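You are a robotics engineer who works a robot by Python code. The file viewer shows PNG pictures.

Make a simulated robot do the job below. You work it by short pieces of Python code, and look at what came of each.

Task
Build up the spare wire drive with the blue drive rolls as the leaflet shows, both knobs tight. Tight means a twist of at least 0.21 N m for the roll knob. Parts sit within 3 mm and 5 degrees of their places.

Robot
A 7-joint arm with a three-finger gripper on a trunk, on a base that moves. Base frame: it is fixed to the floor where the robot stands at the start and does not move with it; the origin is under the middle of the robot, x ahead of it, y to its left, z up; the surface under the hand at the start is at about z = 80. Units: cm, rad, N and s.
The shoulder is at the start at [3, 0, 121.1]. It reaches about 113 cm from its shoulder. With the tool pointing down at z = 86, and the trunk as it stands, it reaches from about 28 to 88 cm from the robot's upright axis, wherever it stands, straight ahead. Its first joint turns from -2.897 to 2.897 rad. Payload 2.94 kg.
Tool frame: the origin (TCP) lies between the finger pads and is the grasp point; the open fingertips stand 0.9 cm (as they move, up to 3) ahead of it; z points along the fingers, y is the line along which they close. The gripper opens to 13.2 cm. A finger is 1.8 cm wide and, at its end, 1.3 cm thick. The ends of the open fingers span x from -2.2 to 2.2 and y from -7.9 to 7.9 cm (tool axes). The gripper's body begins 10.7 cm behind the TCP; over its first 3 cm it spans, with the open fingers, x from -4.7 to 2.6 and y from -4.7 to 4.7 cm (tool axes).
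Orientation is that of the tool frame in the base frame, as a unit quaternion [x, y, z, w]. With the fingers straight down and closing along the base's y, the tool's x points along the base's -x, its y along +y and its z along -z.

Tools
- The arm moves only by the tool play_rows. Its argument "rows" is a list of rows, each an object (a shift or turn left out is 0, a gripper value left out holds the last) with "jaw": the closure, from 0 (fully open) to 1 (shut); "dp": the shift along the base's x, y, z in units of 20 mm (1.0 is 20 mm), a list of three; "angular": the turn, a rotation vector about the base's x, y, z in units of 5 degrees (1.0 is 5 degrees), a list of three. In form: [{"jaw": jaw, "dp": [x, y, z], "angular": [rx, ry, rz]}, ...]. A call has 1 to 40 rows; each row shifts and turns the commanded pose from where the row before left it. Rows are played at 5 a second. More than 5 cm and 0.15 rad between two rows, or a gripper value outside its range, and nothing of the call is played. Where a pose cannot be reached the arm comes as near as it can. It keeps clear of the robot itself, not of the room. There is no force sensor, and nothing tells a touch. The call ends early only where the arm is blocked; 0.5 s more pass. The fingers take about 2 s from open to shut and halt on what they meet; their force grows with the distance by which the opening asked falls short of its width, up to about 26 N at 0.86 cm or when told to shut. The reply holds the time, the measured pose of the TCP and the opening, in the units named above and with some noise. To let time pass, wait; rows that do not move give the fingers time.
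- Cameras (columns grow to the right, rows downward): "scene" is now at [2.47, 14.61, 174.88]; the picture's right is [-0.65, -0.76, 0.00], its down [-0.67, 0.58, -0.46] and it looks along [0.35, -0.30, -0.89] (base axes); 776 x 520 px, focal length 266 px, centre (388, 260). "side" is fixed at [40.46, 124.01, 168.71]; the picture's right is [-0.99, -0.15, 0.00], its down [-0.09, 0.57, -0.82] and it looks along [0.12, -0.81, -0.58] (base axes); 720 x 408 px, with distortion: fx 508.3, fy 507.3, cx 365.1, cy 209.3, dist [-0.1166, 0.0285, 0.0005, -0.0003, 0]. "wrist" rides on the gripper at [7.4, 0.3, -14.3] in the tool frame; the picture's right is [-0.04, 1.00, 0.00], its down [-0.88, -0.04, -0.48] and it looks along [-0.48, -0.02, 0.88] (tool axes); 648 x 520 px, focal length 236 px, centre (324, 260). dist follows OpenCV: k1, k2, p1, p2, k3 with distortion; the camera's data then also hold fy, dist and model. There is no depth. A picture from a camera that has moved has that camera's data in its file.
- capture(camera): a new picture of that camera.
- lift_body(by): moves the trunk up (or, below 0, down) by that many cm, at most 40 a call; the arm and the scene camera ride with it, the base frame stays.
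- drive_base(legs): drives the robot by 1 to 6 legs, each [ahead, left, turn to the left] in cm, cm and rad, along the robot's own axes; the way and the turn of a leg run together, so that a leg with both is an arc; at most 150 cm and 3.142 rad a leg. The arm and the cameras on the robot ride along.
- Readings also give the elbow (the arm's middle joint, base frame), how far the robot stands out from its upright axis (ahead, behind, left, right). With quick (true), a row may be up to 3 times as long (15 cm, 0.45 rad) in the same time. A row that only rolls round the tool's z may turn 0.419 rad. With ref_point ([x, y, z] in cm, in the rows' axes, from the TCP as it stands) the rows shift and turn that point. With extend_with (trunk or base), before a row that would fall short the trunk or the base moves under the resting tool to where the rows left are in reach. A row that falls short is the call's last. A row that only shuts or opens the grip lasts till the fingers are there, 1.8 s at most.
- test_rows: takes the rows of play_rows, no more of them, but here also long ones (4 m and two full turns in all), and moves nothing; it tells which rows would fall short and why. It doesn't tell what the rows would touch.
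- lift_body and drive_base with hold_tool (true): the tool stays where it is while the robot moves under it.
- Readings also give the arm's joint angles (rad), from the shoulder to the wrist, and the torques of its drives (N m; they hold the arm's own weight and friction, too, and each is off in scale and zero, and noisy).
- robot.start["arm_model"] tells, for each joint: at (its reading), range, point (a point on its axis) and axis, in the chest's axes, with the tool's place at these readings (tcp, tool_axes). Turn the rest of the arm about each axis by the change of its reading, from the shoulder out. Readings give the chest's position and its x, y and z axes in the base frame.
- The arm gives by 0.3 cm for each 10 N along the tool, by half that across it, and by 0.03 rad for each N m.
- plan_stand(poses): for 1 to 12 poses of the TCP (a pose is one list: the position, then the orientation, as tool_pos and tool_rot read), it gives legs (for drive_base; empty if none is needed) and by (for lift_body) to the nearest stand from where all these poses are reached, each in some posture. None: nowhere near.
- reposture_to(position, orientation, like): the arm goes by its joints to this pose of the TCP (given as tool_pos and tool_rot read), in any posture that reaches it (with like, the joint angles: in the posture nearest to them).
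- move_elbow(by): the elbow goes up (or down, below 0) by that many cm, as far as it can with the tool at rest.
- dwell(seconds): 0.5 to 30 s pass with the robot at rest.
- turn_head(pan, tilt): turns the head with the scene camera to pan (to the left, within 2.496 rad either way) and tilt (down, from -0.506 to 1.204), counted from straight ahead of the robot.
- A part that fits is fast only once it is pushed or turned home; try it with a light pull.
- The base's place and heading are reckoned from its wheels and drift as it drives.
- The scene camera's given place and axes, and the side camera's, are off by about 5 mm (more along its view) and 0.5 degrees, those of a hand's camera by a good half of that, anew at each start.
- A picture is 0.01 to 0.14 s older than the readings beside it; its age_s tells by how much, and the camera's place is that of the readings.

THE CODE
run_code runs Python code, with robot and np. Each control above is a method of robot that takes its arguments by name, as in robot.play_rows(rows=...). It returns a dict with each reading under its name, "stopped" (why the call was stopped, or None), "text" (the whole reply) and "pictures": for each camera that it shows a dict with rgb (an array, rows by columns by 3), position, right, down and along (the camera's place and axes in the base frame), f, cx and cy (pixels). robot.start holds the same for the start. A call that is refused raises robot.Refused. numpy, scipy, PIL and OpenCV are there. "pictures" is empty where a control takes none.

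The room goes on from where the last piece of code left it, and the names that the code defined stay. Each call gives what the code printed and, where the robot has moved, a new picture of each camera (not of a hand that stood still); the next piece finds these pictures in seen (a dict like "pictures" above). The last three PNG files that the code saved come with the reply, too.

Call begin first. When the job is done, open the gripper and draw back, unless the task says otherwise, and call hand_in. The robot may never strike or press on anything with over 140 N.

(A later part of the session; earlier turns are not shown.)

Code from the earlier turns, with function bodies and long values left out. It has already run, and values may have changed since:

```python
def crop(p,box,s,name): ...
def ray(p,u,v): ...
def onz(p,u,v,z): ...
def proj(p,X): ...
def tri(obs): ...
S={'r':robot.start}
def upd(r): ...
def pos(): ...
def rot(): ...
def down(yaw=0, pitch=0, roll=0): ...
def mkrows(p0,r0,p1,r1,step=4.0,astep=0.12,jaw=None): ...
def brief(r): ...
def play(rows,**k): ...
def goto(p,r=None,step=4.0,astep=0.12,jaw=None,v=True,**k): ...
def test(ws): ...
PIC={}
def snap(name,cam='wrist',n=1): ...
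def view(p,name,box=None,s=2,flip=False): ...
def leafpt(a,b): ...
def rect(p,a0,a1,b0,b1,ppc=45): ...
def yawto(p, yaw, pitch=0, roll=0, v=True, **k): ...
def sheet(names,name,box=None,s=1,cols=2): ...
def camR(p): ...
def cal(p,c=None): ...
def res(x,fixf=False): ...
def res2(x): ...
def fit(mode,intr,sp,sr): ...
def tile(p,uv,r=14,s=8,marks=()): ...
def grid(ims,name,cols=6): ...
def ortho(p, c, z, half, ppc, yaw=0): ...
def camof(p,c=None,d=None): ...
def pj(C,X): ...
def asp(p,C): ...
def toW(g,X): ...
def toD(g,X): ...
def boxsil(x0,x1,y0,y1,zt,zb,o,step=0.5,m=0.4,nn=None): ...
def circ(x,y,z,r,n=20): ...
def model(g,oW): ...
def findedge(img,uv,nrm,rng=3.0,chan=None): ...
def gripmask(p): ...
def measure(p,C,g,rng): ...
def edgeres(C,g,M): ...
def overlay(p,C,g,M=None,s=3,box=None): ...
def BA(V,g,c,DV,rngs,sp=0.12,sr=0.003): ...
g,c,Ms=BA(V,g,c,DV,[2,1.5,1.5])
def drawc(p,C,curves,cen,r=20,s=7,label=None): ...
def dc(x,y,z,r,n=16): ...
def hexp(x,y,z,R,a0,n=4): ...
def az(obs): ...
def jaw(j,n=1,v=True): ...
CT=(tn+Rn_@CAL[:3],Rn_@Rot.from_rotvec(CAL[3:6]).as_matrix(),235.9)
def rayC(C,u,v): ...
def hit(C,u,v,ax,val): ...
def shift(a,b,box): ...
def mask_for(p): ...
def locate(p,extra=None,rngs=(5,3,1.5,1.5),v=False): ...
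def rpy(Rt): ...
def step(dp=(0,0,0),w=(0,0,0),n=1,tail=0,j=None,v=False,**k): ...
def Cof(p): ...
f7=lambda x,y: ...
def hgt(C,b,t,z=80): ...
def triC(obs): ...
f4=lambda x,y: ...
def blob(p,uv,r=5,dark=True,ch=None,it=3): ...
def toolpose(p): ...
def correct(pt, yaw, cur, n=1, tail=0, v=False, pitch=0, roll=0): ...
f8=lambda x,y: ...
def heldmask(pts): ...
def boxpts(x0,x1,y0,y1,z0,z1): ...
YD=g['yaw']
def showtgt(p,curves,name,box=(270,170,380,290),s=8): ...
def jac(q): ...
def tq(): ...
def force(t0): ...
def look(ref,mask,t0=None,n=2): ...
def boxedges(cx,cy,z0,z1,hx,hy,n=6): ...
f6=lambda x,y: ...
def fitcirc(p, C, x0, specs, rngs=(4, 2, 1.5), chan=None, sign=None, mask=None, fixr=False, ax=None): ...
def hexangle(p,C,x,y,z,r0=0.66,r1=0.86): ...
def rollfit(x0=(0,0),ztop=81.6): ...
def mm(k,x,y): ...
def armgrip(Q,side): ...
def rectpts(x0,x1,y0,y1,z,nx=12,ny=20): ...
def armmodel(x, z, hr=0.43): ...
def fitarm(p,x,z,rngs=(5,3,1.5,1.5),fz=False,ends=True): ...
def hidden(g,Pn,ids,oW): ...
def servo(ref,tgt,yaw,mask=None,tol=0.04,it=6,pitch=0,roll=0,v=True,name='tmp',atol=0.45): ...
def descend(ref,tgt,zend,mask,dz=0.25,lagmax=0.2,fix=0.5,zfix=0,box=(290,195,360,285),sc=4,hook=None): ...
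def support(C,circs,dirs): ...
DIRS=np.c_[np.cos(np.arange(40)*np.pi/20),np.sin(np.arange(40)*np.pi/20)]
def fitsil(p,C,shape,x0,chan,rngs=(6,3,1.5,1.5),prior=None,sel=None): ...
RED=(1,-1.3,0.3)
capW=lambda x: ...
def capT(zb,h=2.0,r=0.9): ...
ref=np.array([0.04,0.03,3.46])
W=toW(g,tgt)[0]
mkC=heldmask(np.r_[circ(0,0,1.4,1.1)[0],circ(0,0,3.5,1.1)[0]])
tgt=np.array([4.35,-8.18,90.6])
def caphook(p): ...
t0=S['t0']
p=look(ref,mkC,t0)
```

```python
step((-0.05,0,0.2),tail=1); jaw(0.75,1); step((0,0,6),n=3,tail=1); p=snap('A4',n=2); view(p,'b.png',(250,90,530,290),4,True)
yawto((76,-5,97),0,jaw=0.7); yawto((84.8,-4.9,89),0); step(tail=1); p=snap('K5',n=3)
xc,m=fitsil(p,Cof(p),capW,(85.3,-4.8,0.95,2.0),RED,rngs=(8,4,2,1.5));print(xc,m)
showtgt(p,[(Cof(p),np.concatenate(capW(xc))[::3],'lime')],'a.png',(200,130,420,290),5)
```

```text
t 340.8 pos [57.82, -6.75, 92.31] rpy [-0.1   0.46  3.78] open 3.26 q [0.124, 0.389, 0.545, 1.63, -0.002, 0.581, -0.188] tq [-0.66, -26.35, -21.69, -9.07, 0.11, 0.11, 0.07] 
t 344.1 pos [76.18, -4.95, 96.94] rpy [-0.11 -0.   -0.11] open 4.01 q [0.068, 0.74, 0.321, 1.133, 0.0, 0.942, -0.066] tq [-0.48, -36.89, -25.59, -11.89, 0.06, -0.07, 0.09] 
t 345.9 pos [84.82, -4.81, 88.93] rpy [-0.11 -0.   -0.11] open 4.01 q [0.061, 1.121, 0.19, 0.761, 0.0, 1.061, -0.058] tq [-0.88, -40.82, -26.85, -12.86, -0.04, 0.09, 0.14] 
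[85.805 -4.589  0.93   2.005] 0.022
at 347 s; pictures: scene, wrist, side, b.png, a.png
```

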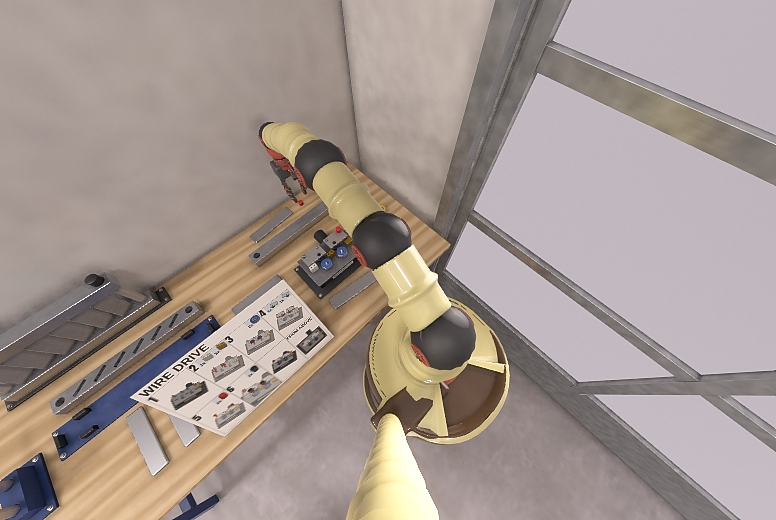

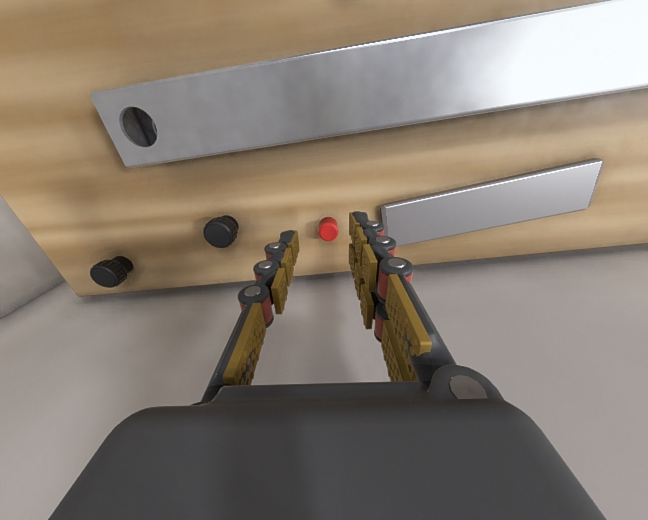

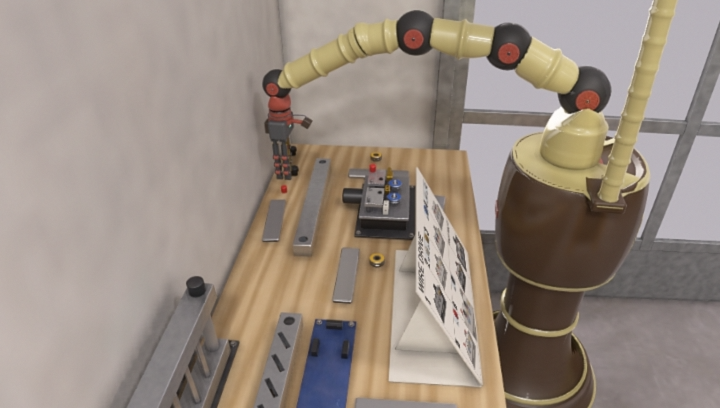

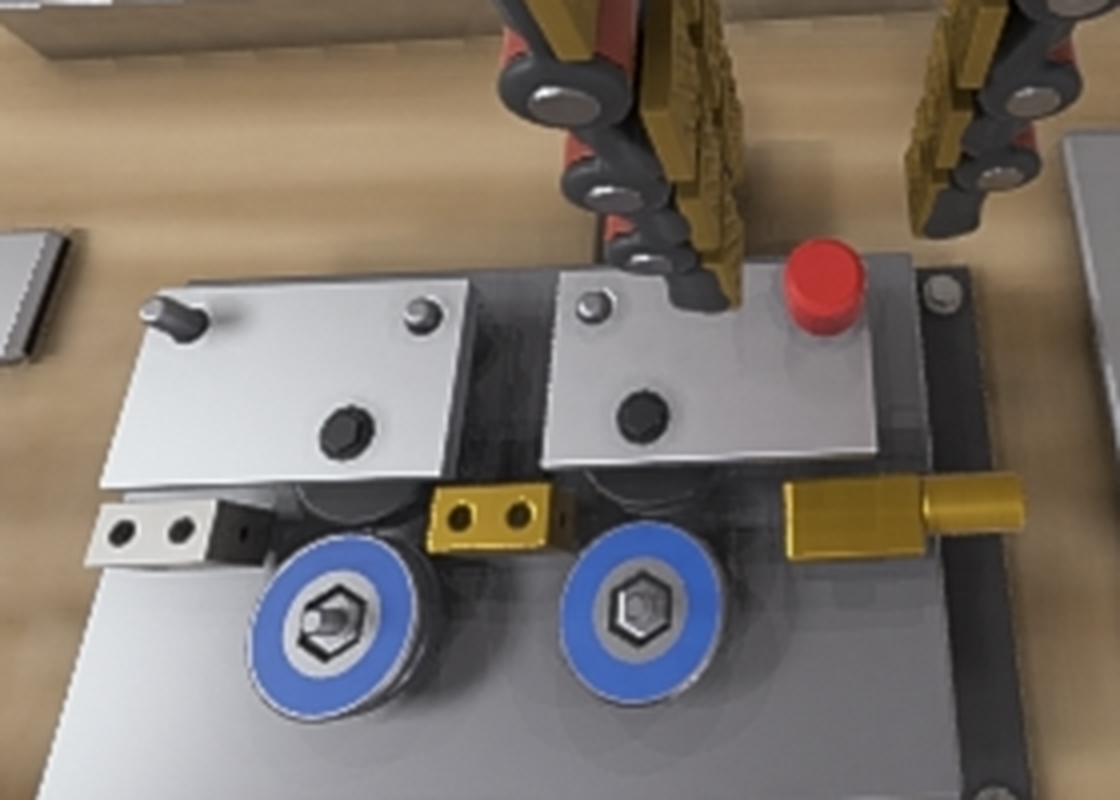

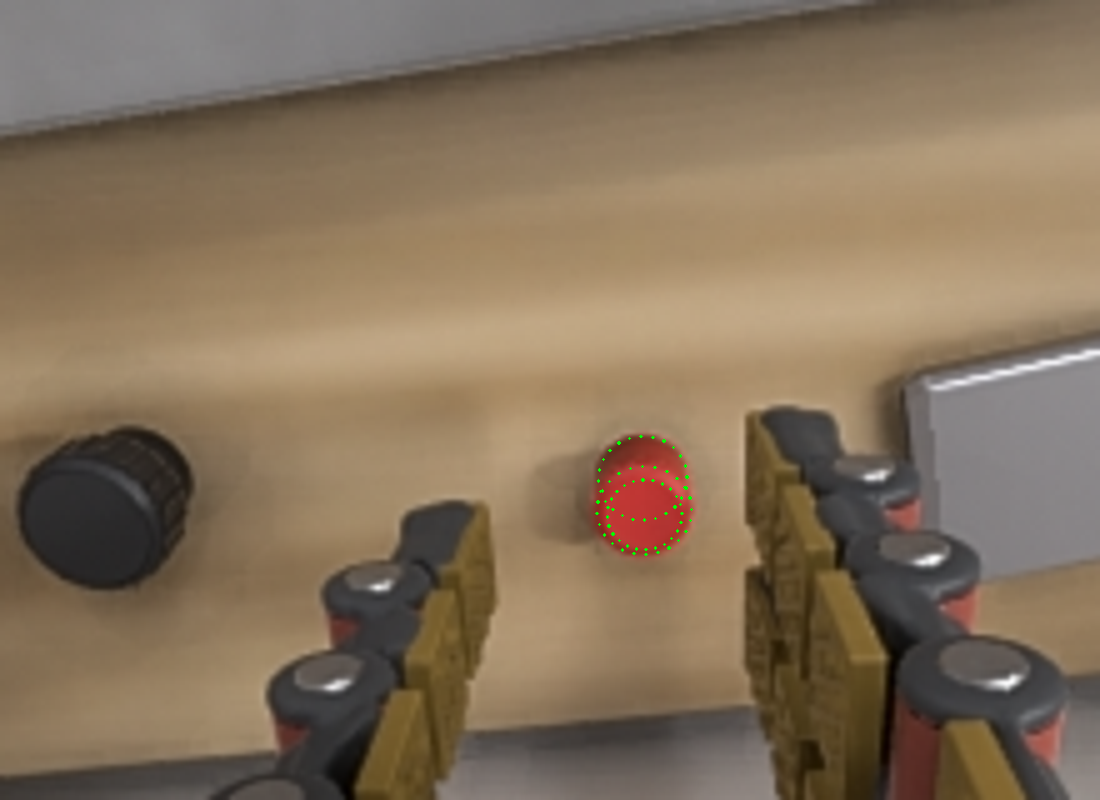

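```python
correct((xc[0],xc[1],85.6),0,toolpose(p),n=3,tail=1,v=True);jaw(0.73,1,v=False)
p=snap('K6',n=3);zb=toolpose(p)[0][2]-80;xt,m=fitsil(p,CT,capT(zb),(0,0,0.95,2.0),RED);print(zb,xt,m)
d=rot().apply([xt[0],xt[1],0]); step((d[0],d[1],83.5-toolpose(p)[0][2]),n=3,tail=1,v=True)
p=snap('K7',n=3);zb=toolpose(p)[0][2]-80;xt,m=fitsil(p,CT,capT(zb),(0,0,0.95,2.0),RED);print(zb,xt,m)
if np.hypot(*xt[:2])>0.1:
    d=rot().apply([xt[0],xt[1],0])*0.7; step((d[0],d[1],0),tail=1)
jaw(0.8,0,v=False);jaw(0.86,0);z1=pos()[2];jaw(1.0,2);zb=(zb+z1+pos()[2]-160)/3
step((-0.5,0,3),n=3,tail=1,v=True)
p=snap('K8',n=3);xt,m=fitsil(p,CT,capT(zb),(0,0,0.95,2.0),RED);print(zb,xt,m)
grid([showtgt(PIC['K7'],[],None,(285,190,365,280),8),showtgt(p,[(CT,np.concatenate(capT(zb)(xt))[::3],'lime')],None,(285,190,365,280),8)],'a.png',2)
```

```text
t 348.3 pos [85.83, -4.47, 85.59] rpy [0.34 0.23 0.34] open 4.01 q [0.058, 1.222, 0.161, 0.679, 0.007, 1.075, -0.068] tq [-0.61, -42.18, -26.65, -12.58, 0.09, -0.06, 0.11] 
5.59758225740687 [-0.043 -0.008  0.948  1.937] 0.038
t 350.3 pos [85.9, -4.53, 83.58] rpy [0.12 0.23 0.46] open 3.61 q [0.058, 1.265, 0.154, 0.648, 0.005, 1.073, -0.068] tq [-0.4, -42.47, -26.79, -12.58, 0.06, -0.06, 0.08] 
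3.604104573331398 [0.113 0.031 0.925 2.07 ] 0.035
t 352.3 pos [85.79, -4.53, 83.56] rpy [0.57 0.11 0.34] open 1.91 q [0.059, 1.258, 0.159, 0.656, 0.012, 1.065, -0.073] tq [-0.98, -42.52, -27.0, -12.75, 0.07, -0.01, 0.11] 
t 353.5 pos [85.84, -4.48, 83.55] rpy [ 0.34 -0.    0.46] open 1.89 q [0.058, 1.258, 0.161, 0.656, 0.007, 1.061, -0.068] tq [-0.87, -41.95, -27.06, -12.91, 0.04, 0.11, 0.12] 
t 354.7 pos [85.2, -4.61, 86.57] rpy [ 0.34 -0.    0.46] open 1.89 q [0.059, 1.175, 0.182, 0.721, 0.007, 1.058, -0.07] tq [-0.67, -41.36, -27.3, -12.89, 0.04, 0.07, 0.12] 
3.571368191110461 [0.023 0.02  0.905 2.039] 0.074
at 355 s; pictures: scene, wrist, side, a.png
```

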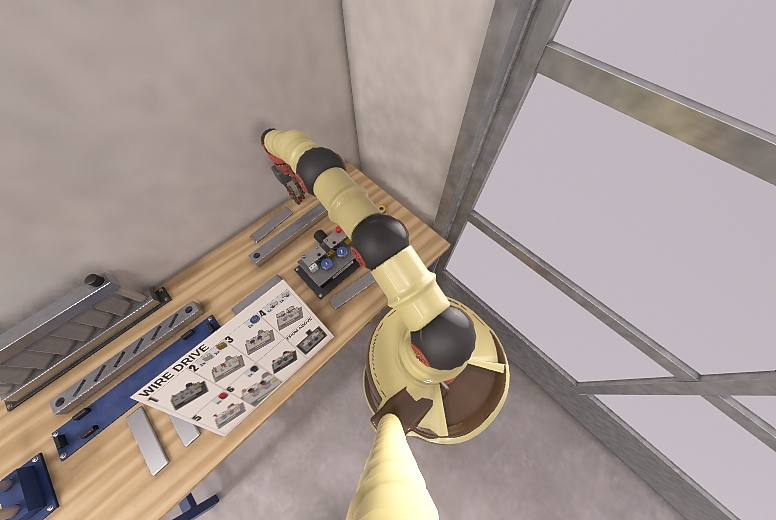

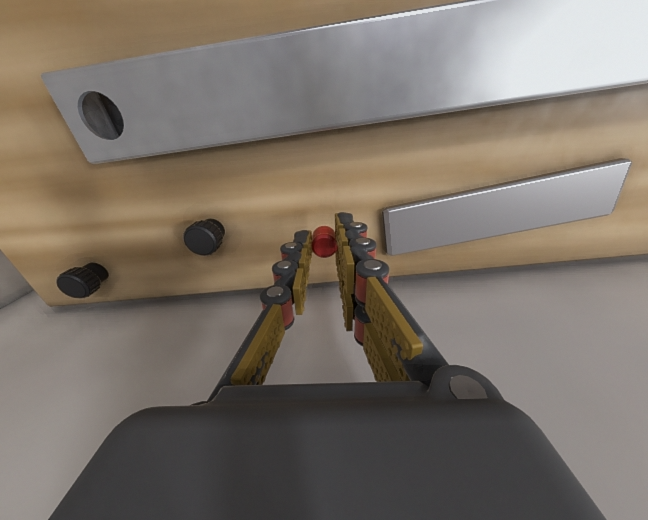

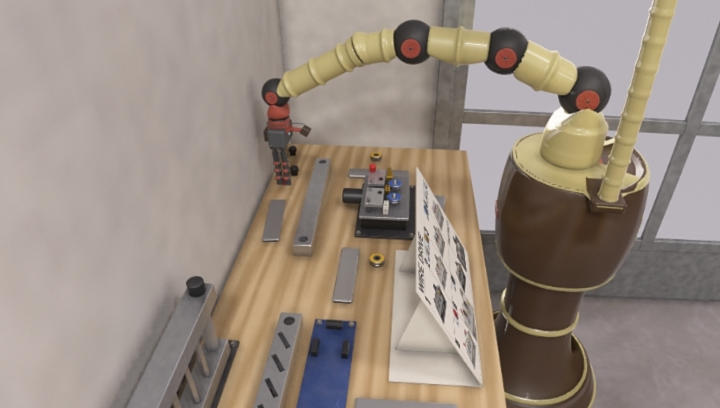

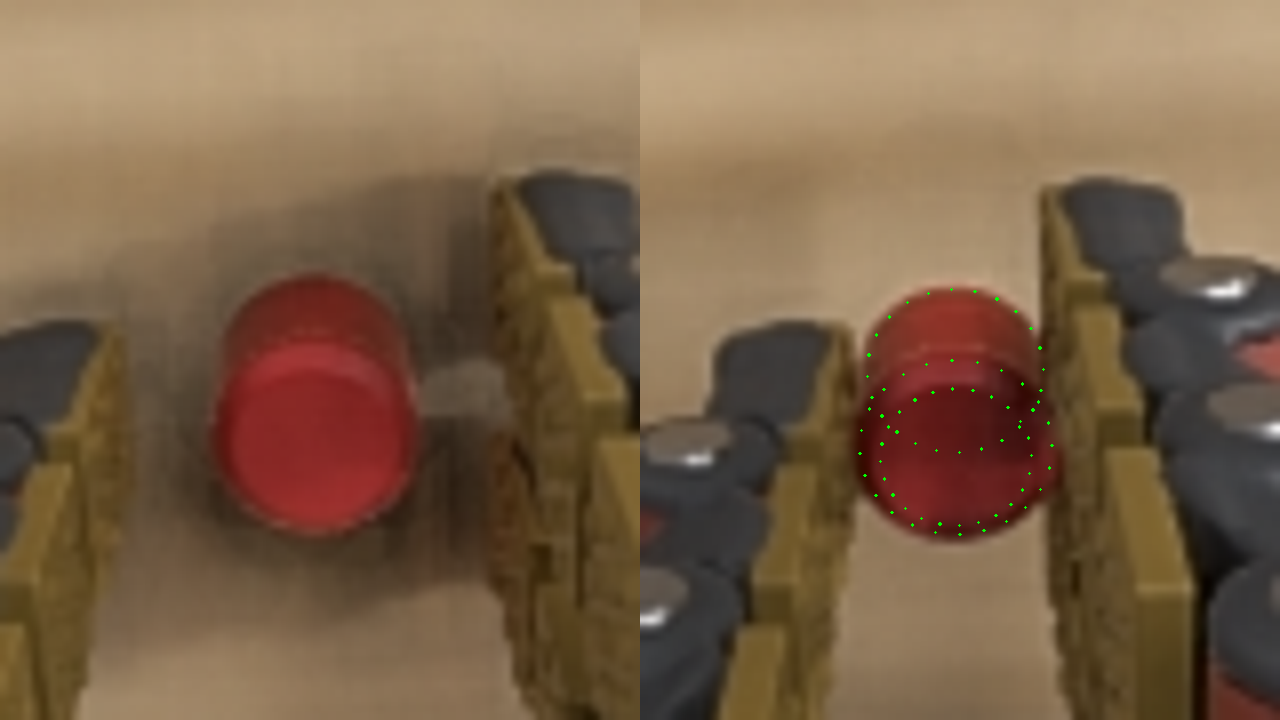

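```python
step((-3,0,10),n=4)
ref=np.array([0.03,0.025,3.55]);tgt=np.array([4.35,8.24,93.2]);W=toW(g,tgt)[0]
yawto((W[0],W[1],98),YD)
p=servo(ref,tgt,YD,mkC,tol=0.15,it=3)
p=snap('K9',n=4);locate(p,mkC,v=True)
showtgt(p,[(p['C'],dc(4.35,y,z,.33,12),'lime') for y,z in((2.24,89.05),(8.24,90.05),(8.24,88.75))],'a.png',(250,185,360,265),11)
```

```text
t 358.9 pos [56.81, 9.28, 97.91] rpy [0.24 0.34 3.44] open 1.89 q [-0.168, 0.279, 0.536, 1.66, 0.005, 0.667, 0.103] tq [-1.13, -26.18, -22.08, -9.21, 0.05, -0.05, 0.15] 
 err [ 0.049 -0.351  1.173] ang [ 0.53   0.656 -0.253] n 181
 err [ 0.148  0.202 -0.106] ang [-0.344 -0.033 -0.197] n 185
 err [ 0.083 -0.012 -0.077] ang [-0.095  0.02  -0.227] n 184
loc n 183 med 0.21 d [ 0.218 -0.082  0.111] [ 0.478  0.396 -0.175]
at 361 s; pictures: scene, wrist, side, a.png
```

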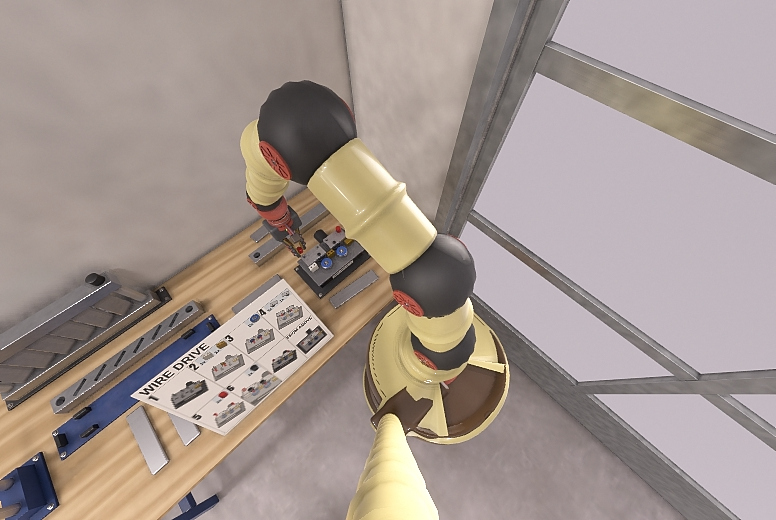

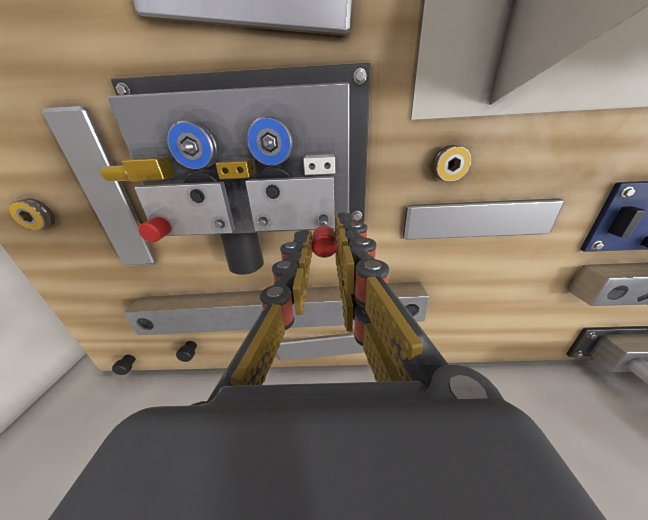

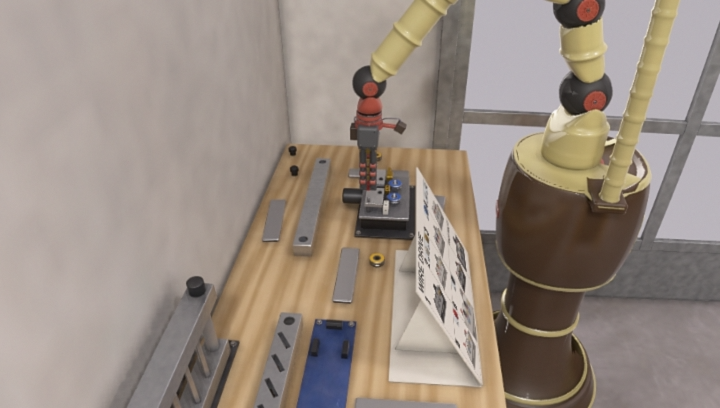

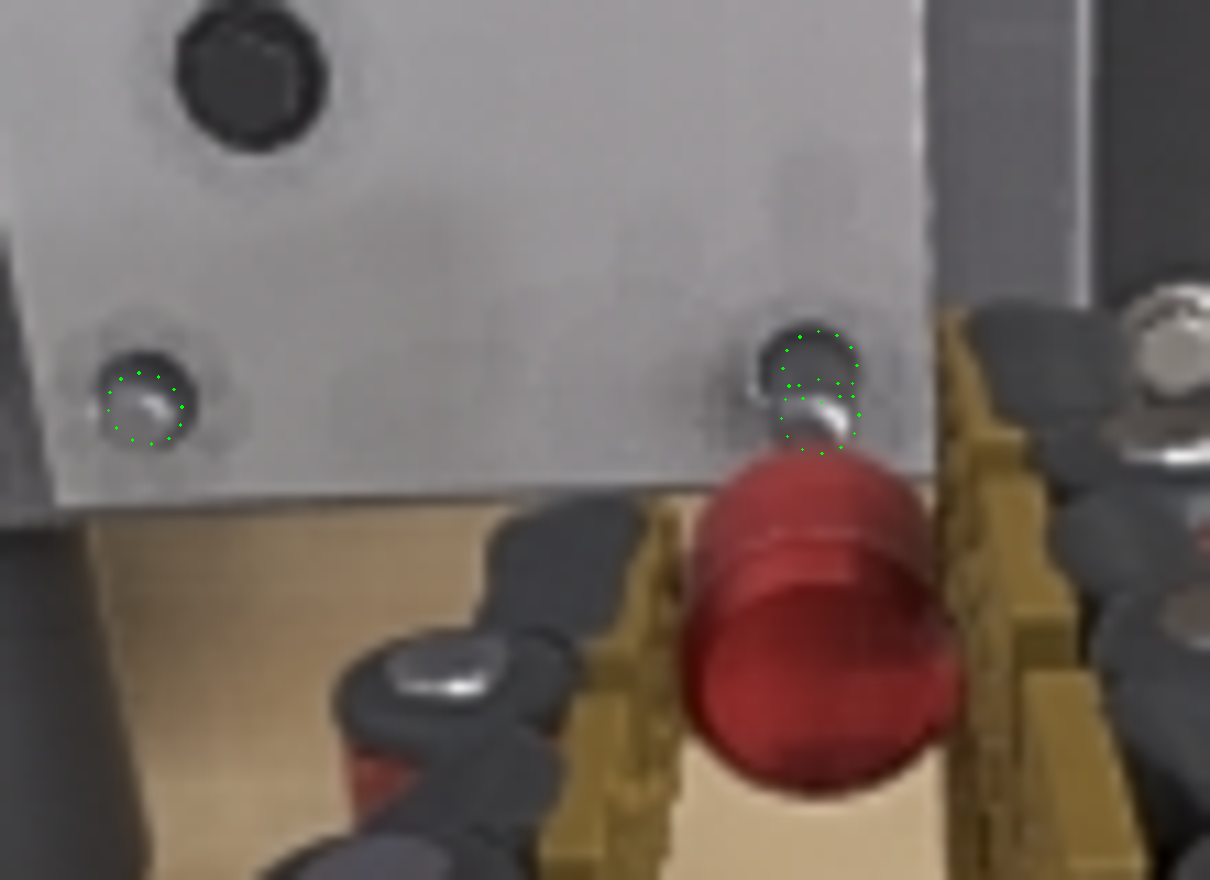

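```python
tgt=np.array([4.38,8.18,90.6])
p=servo(ref,tgt,YD,mkC,tol=0.04,it=7)
p,zc=descend(ref,tgt,88.2,mkC,dz=0.2,lagmax=0.3,zfix=90.2,box=(290,195,360,275),hook=caphook)
```

```text
err [0.053 0.044 2.53 ] ang [-0.08   0.013 -0.232] n 183
 err [ 0.045 -0.027 -0.219] ang [-0.335  0.037 -0.24 ] n 179
 err [ 0.041 -0.082 -0.116] ang [-0.312  0.085 -0.219] n 178
 err [0.001 0.    0.011] ang [-0.367  0.089 -0.227] n 178
cmd 90.41 z 90.45 lag 0.03 xy [0.039 0.021] rpy [-0.343  0.124  3.419] F [-0.1  0.4  0.1] open 1.89 cap [0.054 0.03 ]
cmd 90.21 z 90.27 lag 0.06 xy [-0.009 -0.037] rpy [-0.297  0.137  3.429] F [-0.4  0.6 -0.1] open 1.89 cap [0.053 0.019]
cmd 90.01 z 90.08 lag 0.07 xy [-0.037  0.068] rpy [-0.412  0.133  3.427] F [-0.3  0.1  0.2] open 1.89 cap [0.048 0.022]
cmd 89.81 z 89.90 lag 0.09 xy [-0.042  0.146] rpy [-0.471  0.139  3.44 ] F [-0.3  0.   1.5] open 1.89 cap [0.05  0.023]
cmd 89.61 z 89.67 lag 0.06 xy [-0.027  0.118] rpy [-0.54   0.133  3.447] F [ 0.5 -2.   0.8] open 1.89 cap [0.049 0.026]
cmd 89.41 z 89.47 lag 0.06 xy [-0.018  0.12 ] rpy [-0.571  0.228  3.457] F [-0.6 -1.3  0.5] open 1.89 cap [0.054 0.024]
cmd 89.21 z 89.30 lag 0.08 xy [-0.025  0.117] rpy [-0.589  0.1    3.451] F [-0.2 -2.9  1.8] open 1.89 cap [0.051 0.024]
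cmd 89.01 z 89.08 lag 0.07 xy [-0.004  0.112] rpy [-0.573  0.236  3.418] F [-0.8 -1.9  0.8] open 1.89 cap [0.046 0.035]
cmd 88.81 z 88.88 lag 0.06 xy [0.    0.105] rpy [-0.521  0.215  3.425] F [-0.9 -1.5  0.3] open 1.89 cap [0.044 0.04 ]
cmd 88.61 z 88.65 lag 0.04 xy [0.005 0.113] rpy [-0.553  0.25   3.444] F [-1.1 -1.3  0.5] open 1.89 cap [0.044 0.03 ]
cmd 88.41 z 88.65 lag 0.23 xy [0.006 0.1  ] rpy [-0.363  0.095  3.443] F [-0.8  0.6  3.6] open 1.89 cap [0.04  0.038]
cmd 88.21 z 88.63 lag 0.41 xy [0.011 0.091] rpy [-0.318  0.231  3.434] F [-3.2 -0.5  7.9] open 1.89 cap [0.047 0.034]
at 369 s; pictures: scene, wrist, side, d.png
```

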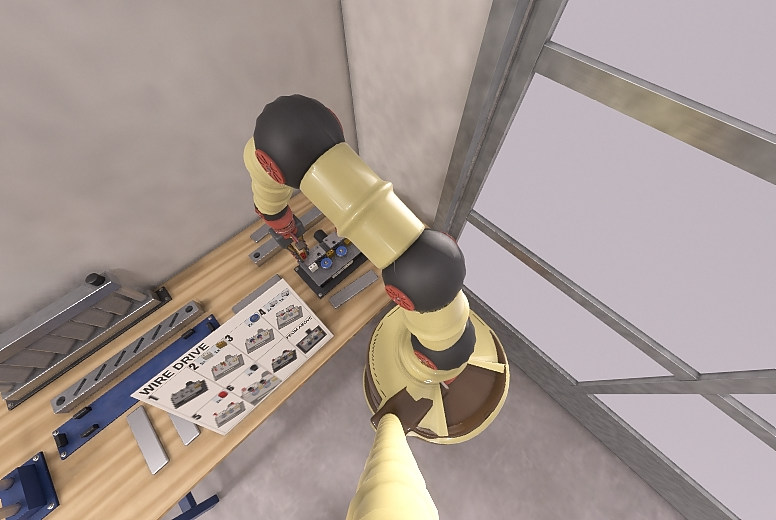

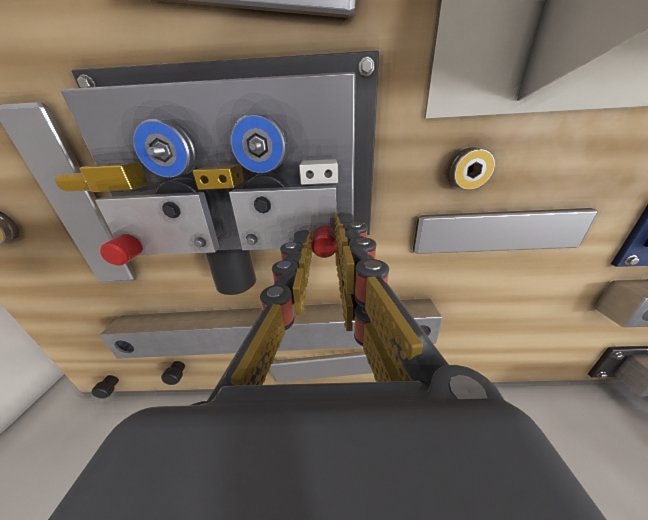

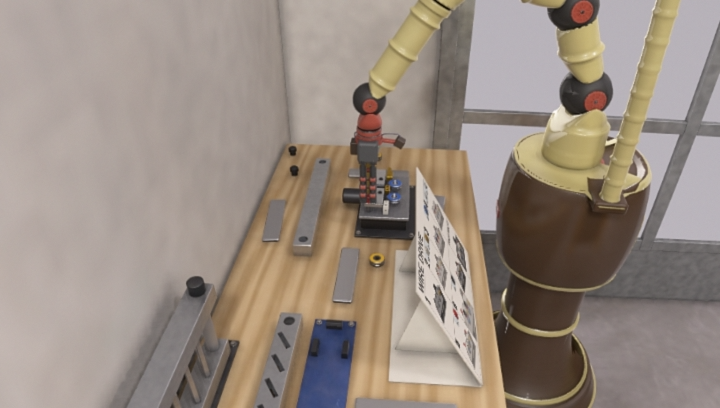

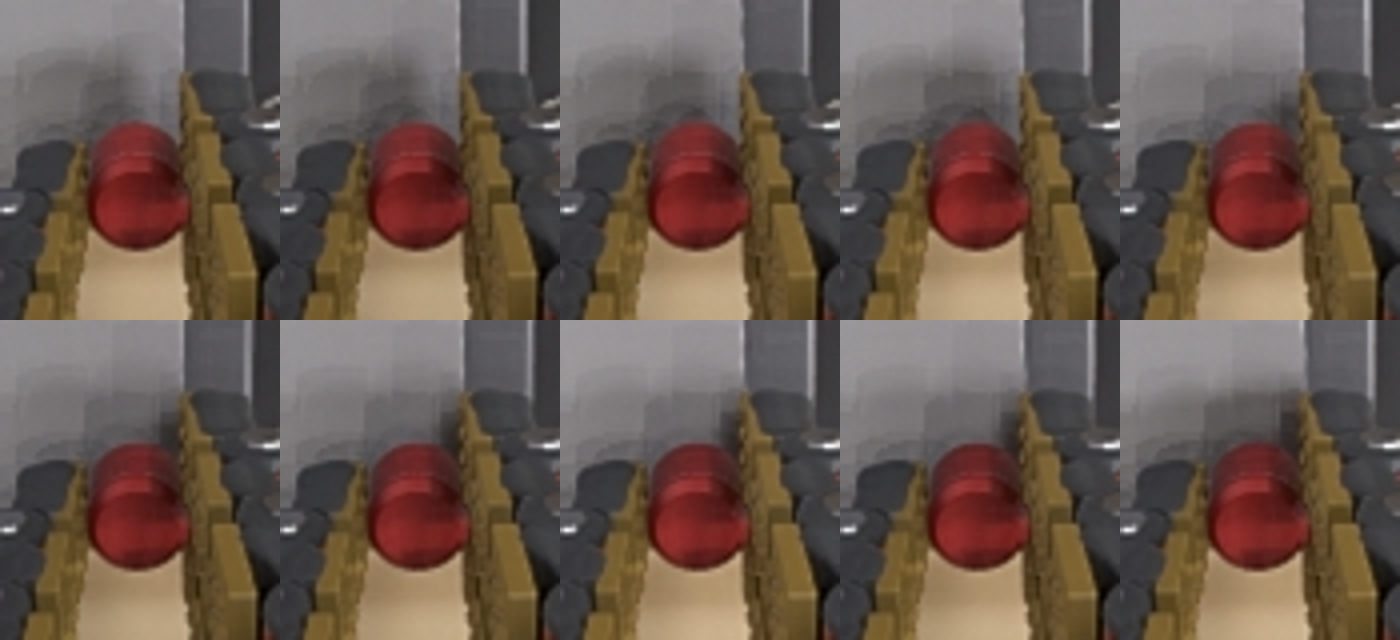

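```python
t0=S['t0']
step((0,0,-0.35),tail=2);p=look(ref,mkC,t0);print(caphook(p))
step((0,0,0.7),tail=2);p=look(ref,mkC,t0)
jaw(0.75,1); step((0,0,6),n=3,tail=1)
W=toW(g,[7,0,0])[0];yawto((W[0],W[1],97),YD,20,jaw=0.0);step(tail=2);p=snap('A5',n=4);locate(p,v=True)
view(p,'a.png',(150,60,500,280),4,True)
def capD(z0): return lambda x:[toW(g,circ(x[0],x[1],x[2]+dz,r_,72)[0]) for dz,r_ in((0,0.95),(1.8,0.95),(2.0,0.75))]
W=toW(g,[7,0,0])[0];yawto((W[0],W[1],97),YD,-15);step(tail=2);q=snap('A6',n=4);locate(q,v=True)
for y in(8.24,-8.18):
    for pp in(p,q): print(y,fitsil(pp,pp['C'],capD(0),(4.4,y,88.75),RED,prior=(30,0.01,0.01)))
```

```text
ref [ 4.403  8.26  88.633] rpy [-0.38   0.082  3.39 ] read [56.7   9.53 92.32] F [-3.8 -1.8 17.2] open 1.89
cap [0.034 0.038]
ref [ 4.379  8.252 88.631] rpy [-0.378  0.3    3.433] read [56.69  9.51 92.33] F [-3.1 -1.6  3.4] open 1.89
t 371.7 pos [56.83, 9.52, 92.24] rpy [-0.47 -0.33  3.44] open 3.33 q [-0.178, 0.353, 0.585, 1.635, -0.016, 0.562, 0.131] tq [-0.76, -25.81, -21.73, -8.97, -0.02, 0.03, 0.15] 
t 374.2 pos [59.98, 1.7, 96.94] rpy [  0.01 -20.28   3.84] open 10.02 q [-0.019, 0.15, 0.663, 1.787, 0.096, 0.185, -0.138] tq [0.54, -22.94, -21.17, -9.7, -0.28, -0.78, 0.34] 
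loc n 76 med 0.17 d [-0.493 -0.298  0.075] [1.082 0.025 0.159]
t 376.8 pos [60.1, 1.5, 96.92] rpy [-0.01 14.83  3.47] open 13.19 q [-0.026, 0.511, 0.438, 1.426, -0.009, 1.018, -0.028] tq [-1.25, -30.37, -22.63, -9.67, 0.01, 0.58, 0.12] 
loc n 199 med 0.18 d [0.034 0.044 0.013] [ 0.212 -0.05   0.155]
8.24 (array([ 3.889,  8.029, 88.887]), 0.053)
8.24 (array([ 4.355,  8.099, 89.032]), 0.085)
-8.18 (array([ 3.871, -8.267, 88.697]), 0.044)
-8.18 (array([ 4.384, -8.094, 88.917]), 0.048)
at 377 s; pictures: scene, wrist, side, a.png
```

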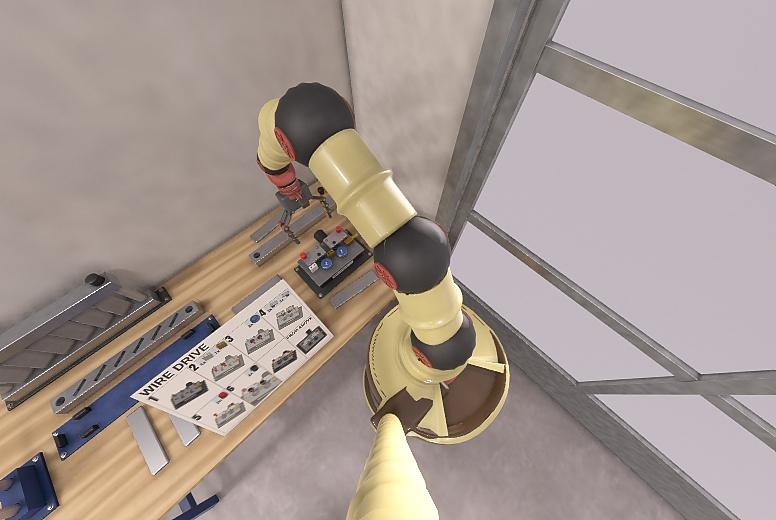

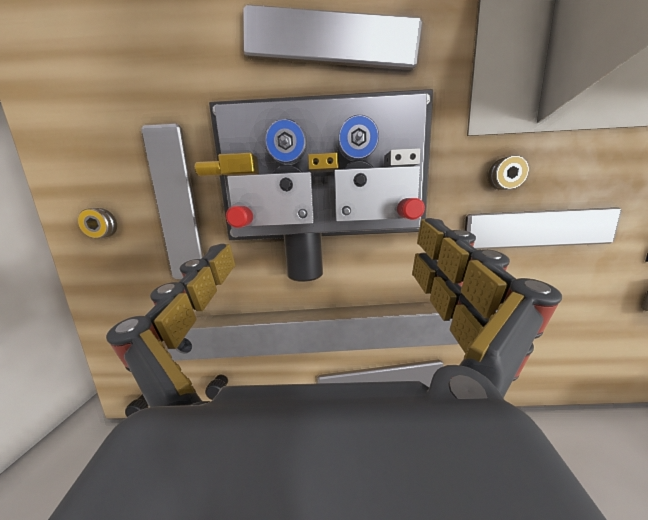

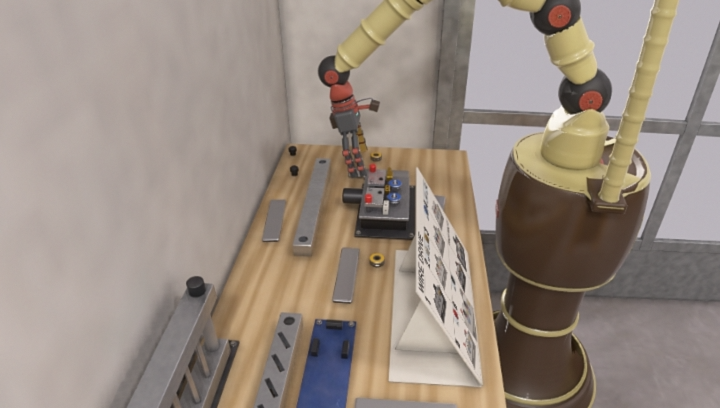

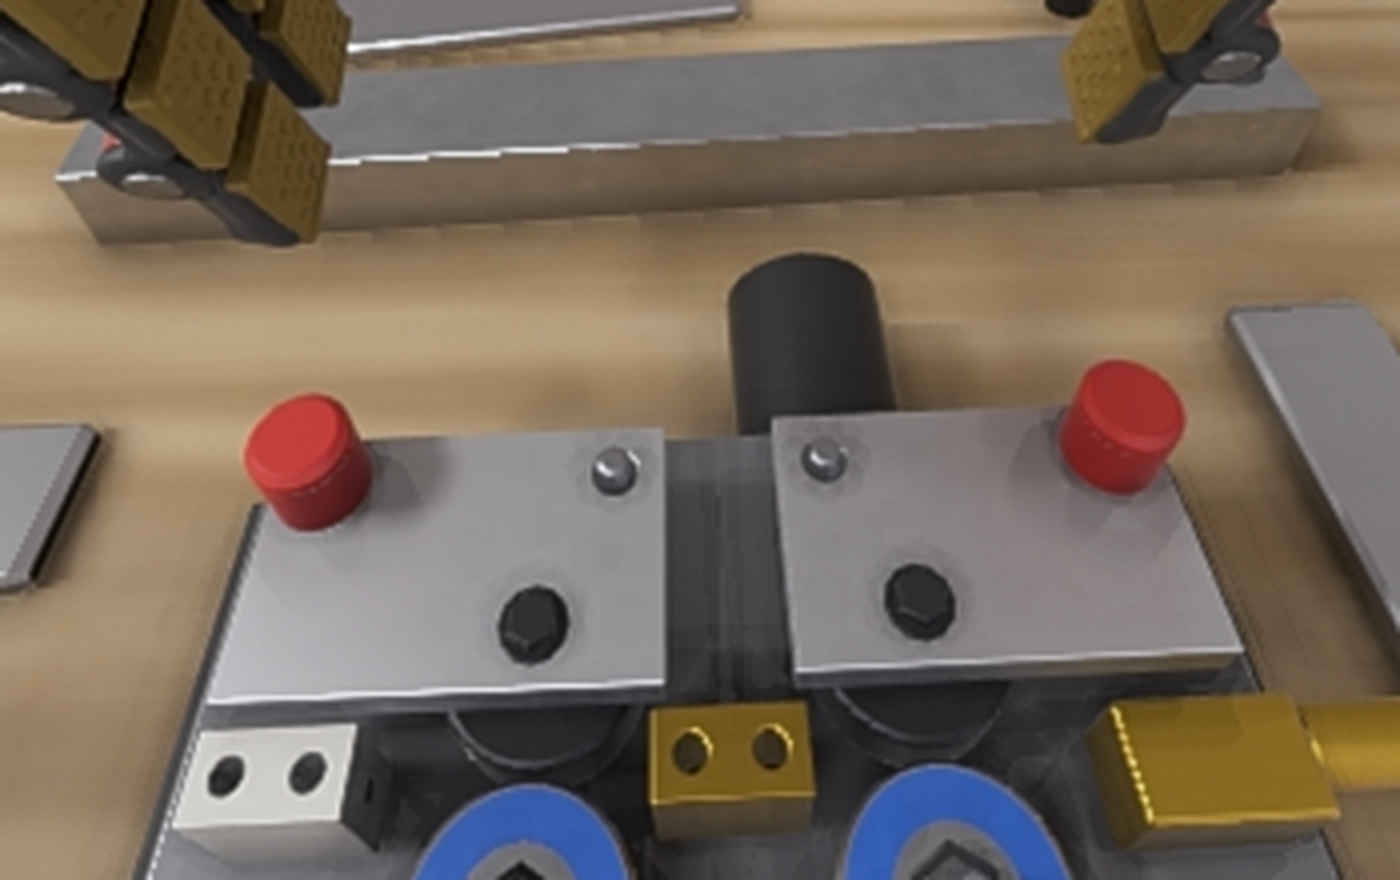

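```python
yawto((74,-12,97),0,jaw=0.6); yawto((84,-15,91),0); step(tail=1); p=snap('Q0',n=4)
DARK=(-1,-0.6,0)
def knobW(x): return [circ(x[0],x[1],80,x[2],72)[0],circ(x[0],x[1],80+x[5],x[3],72)[0],circ(x[0],x[1],80+x[4]-0.2,x[3],72)[0],circ(x[0],x[1],80+x[4],x[3]-0.2,72)[0]]
T=[]
for k,c0 in(('Q0',(86,-15)),('K5',(86,-15)),('K8',(86,-15)),('K3',(86,-15)),('R6',(86,-15)),('K3',(90,-28.4)),('K8',(90,-28.4)),('Q0',(90,-28.4))):
    p=PIC[k];x,m=fitsil(p,Cof(p),knobW,c0+(1.0,1.4,3.0,1.2),DARK,rngs=(8,4,2,1.5),prior=(0.01,0.01,.5,.5,.1,.5));print(k,x,m)
    T.append(drawc(p,Cof(p),[(np.concatenate(knobW(x))[::3],'lime')],np.array([x[0],x[1],81.5]),r=28,s=7))
grid(T,'a.png',4)
```

```text
t 379.4 pos [73.75, -12.07, 96.97] rpy [0.   0.23 0.23] open 5.31 q [0.171, 0.691, 0.361, 1.166, 0.0, 0.922, -0.175] tq [-1.02, -35.7, -25.35, -11.69, 0.0, -0.06, 0.15] 
t 380.8 pos [83.96, -15.36, 91.09] rpy [0.   0.23 0.23] open 5.31 q [0.188, 1.121, 0.18, 0.724, 0.002, 1.115, -0.192] tq [-0.93, -40.21, -27.03, -13.25, -0.02, -0.08, 0.15] 
Q0 [ 85.238 -15.184   1.038   1.393   2.886   1.698] 0.056
K5 [ 85.271 -15.113   1.076   1.399   2.782   1.31 ] 0.072
K8 [ 85.231 -15.062   1.069   1.39    2.794   1.41 ] 0.098
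K3 [ 85.083 -15.398   1.033   1.354   2.85    1.326] 0.034
R6 [ 85.234 -15.251   1.073   1.359   2.843   1.613] 0.046
K3 [ 89.149 -28.467   1.037   1.332   2.868   1.427] 0.049
K8 [ 89.323 -28.116   1.046   1.343   2.881   1.217] 0.051
Q0 [ 89.405 -28.285   1.052   1.375   2.82    1.377] 0.053
at 382 s; pictures: scene, wrist, side, a.png
```

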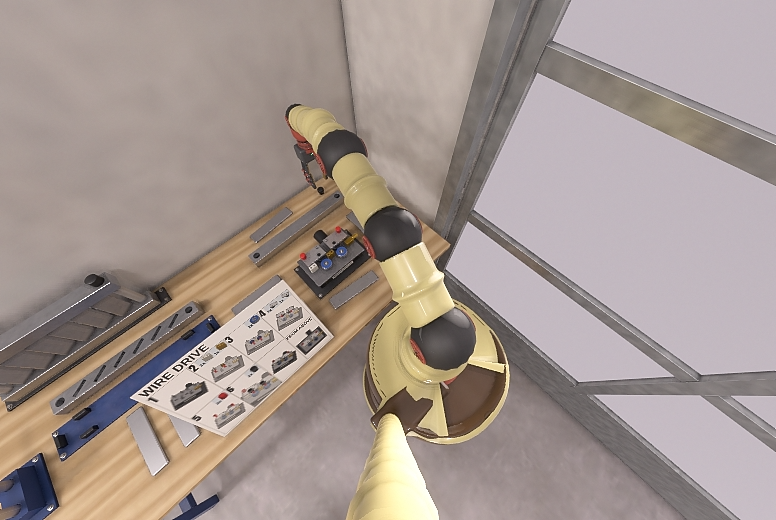

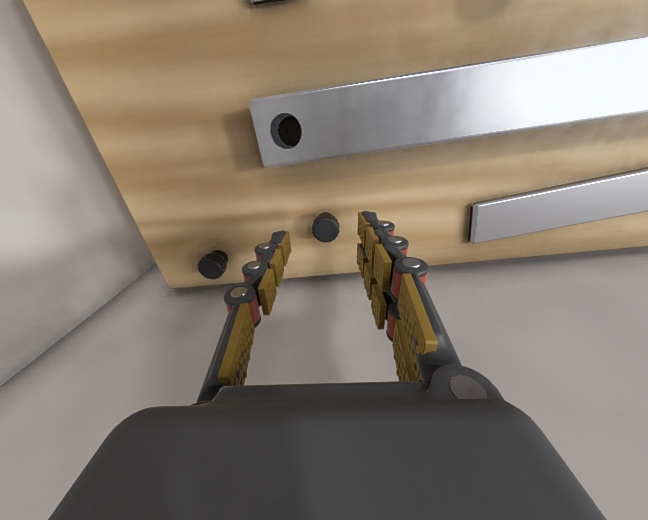

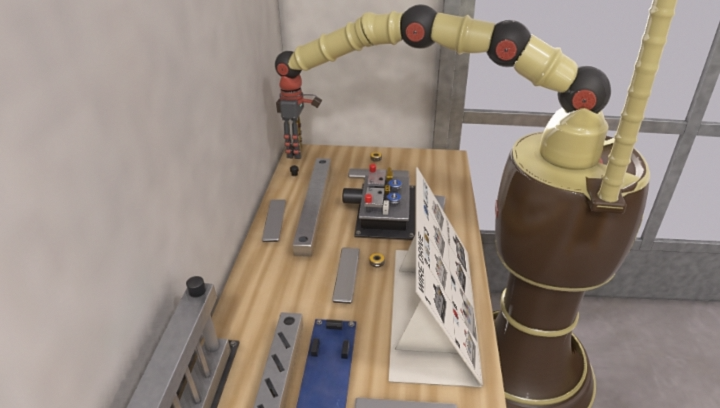

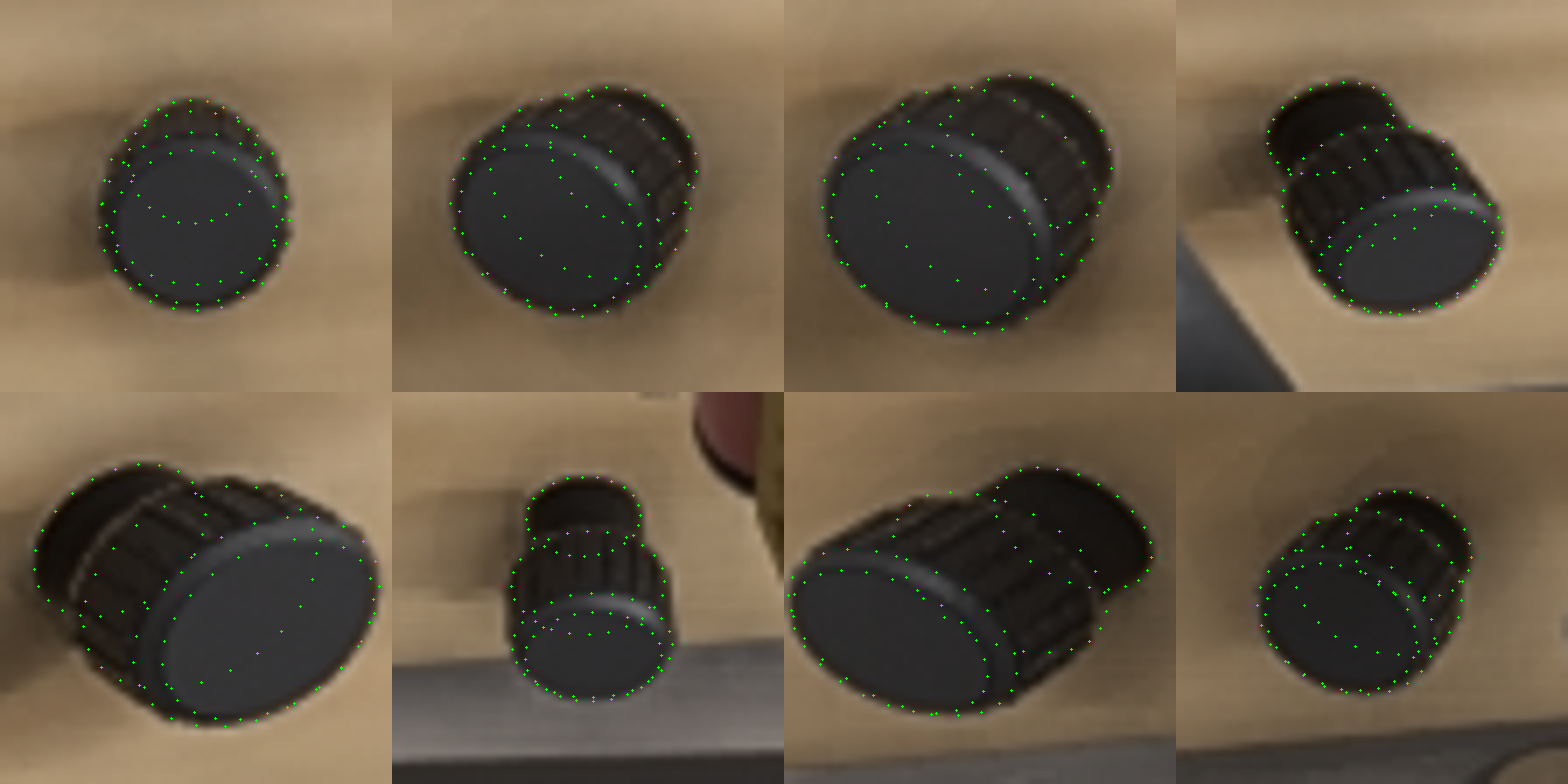

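```python
def knobT(zb): return lambda x:[circ(x[0],x[1],zb,1.05,72)[0],circ(x[0],x[1],zb-1.3,x[2],72)[0],circ(x[0],x[1],zb-x[3]+0.2,x[2],72)[0],circ(x[0],x[1],zb-x[3],x[2]-0.2,72)[0]]
def knobfit(name,x0=(0,0)):
    p=snap(name,n=3);zb=toolpose(p)[0][2]-80;xt,m=fitsil(p,CT,knobT(zb),tuple(x0)+(1.39,2.85),DARK,prior=(.01,.01,1,1));print(round(zb,2),xt,m);return p,zb,xt
p=PIC['Q0'];correct((85.23,-15.17,87),0,toolpose(p),n=3,tail=1,v=True);jaw(0.66,1,v=False)
p,zb,xt=knobfit('Q1')
d=rot().apply([xt[0],xt[1],0]); step((d[0],d[1],84.6-80-zb),n=3,tail=1,v=True)
p,zb,xt=knobfit('Q2')
if np.hypot(*xt[:2])>0.08:
    d=rot().apply([xt[0],xt[1],0])*0.7; step((d[0],d[1],0),tail=1)
jaw(0.75,0,v=False);jaw(0.8,0);z1=pos()[2];jaw(1.0,2);zb=(zb+z1+pos()[2]-160)/3
step((-0.5,0,3),n=3,tail=1,v=True)
p=snap('Q3',n=3);xt,m=fitsil(p,CT,knobT(zb),(0,0,1.39,2.85),DARK,prior=(.01,.01,1,1),sel=np.abs(DIRS[:,0])<0.8);print(zb,xt,m)
grid([showtgt(PIC['Q2'],[],None,(285,190,365,280),8),showtgt(p,[(CT,np.concatenate(knobT(zb)(xt))[::3],'lime')],None,(285,190,365,280),8)],'a.png',2)
```

```text
t 383.1 pos [85.3, -14.83, 86.97] rpy [-0.34 -0.   -0.23] open 5.31 q [0.18, 1.23, 0.15, 0.637, -0.003, 1.115, -0.173] tq [-0.32, -42.43, -27.06, -12.94, 0.1, -0.05, 0.07] 
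7.04 [ 0.151 -0.122  1.359  2.895] 0.085
t 385.6 pos [85.34, -14.94, 84.54] rpy [-0.34  0.11 -0.23] open 4.53 q [0.18, 1.274, 0.148, 0.613, -0.003, 1.1, -0.173] tq [-0.74, -42.27, -27.35, -13.09, 0.04, 0.02, 0.11] 
4.5 [ 0.108 -0.154  1.36   2.874] 0.085
t 387.8 pos [85.16, -15.14, 84.53] rpy [-0.    0.23 -0.34] open 2.79 q [0.183, 1.269, 0.152, 0.618, 0.002, 1.096, -0.178] tq [-0.69, -42.44, -27.34, -13.05, 0.01, 0.01, 0.11] 
t 389.2 pos [85.18, -15.15, 84.53] rpy [-0.23 -0.23 -0.23] open 2.74 q [0.182, 1.264, 0.157, 0.623, -0.003, 1.087, -0.175] tq [-0.67, -42.58, -27.07, -12.9, 0.01, -0.05, 0.12] 
t 390.4 pos [84.68, -14.96, 87.46] rpy [-0.23 -0.12 -0.23] open 2.74 q [0.182, 1.189, 0.175, 0.681, -0.003, 1.087, -0.176] tq [-0.82, -42.89, -27.32, -12.84, 0.0, -0.04, 0.13] 
4.5188783183379355 [-0.042 -0.019  1.344  2.889] 0.029
at 390 s; pictures: scene, wrist, side, a.png
```

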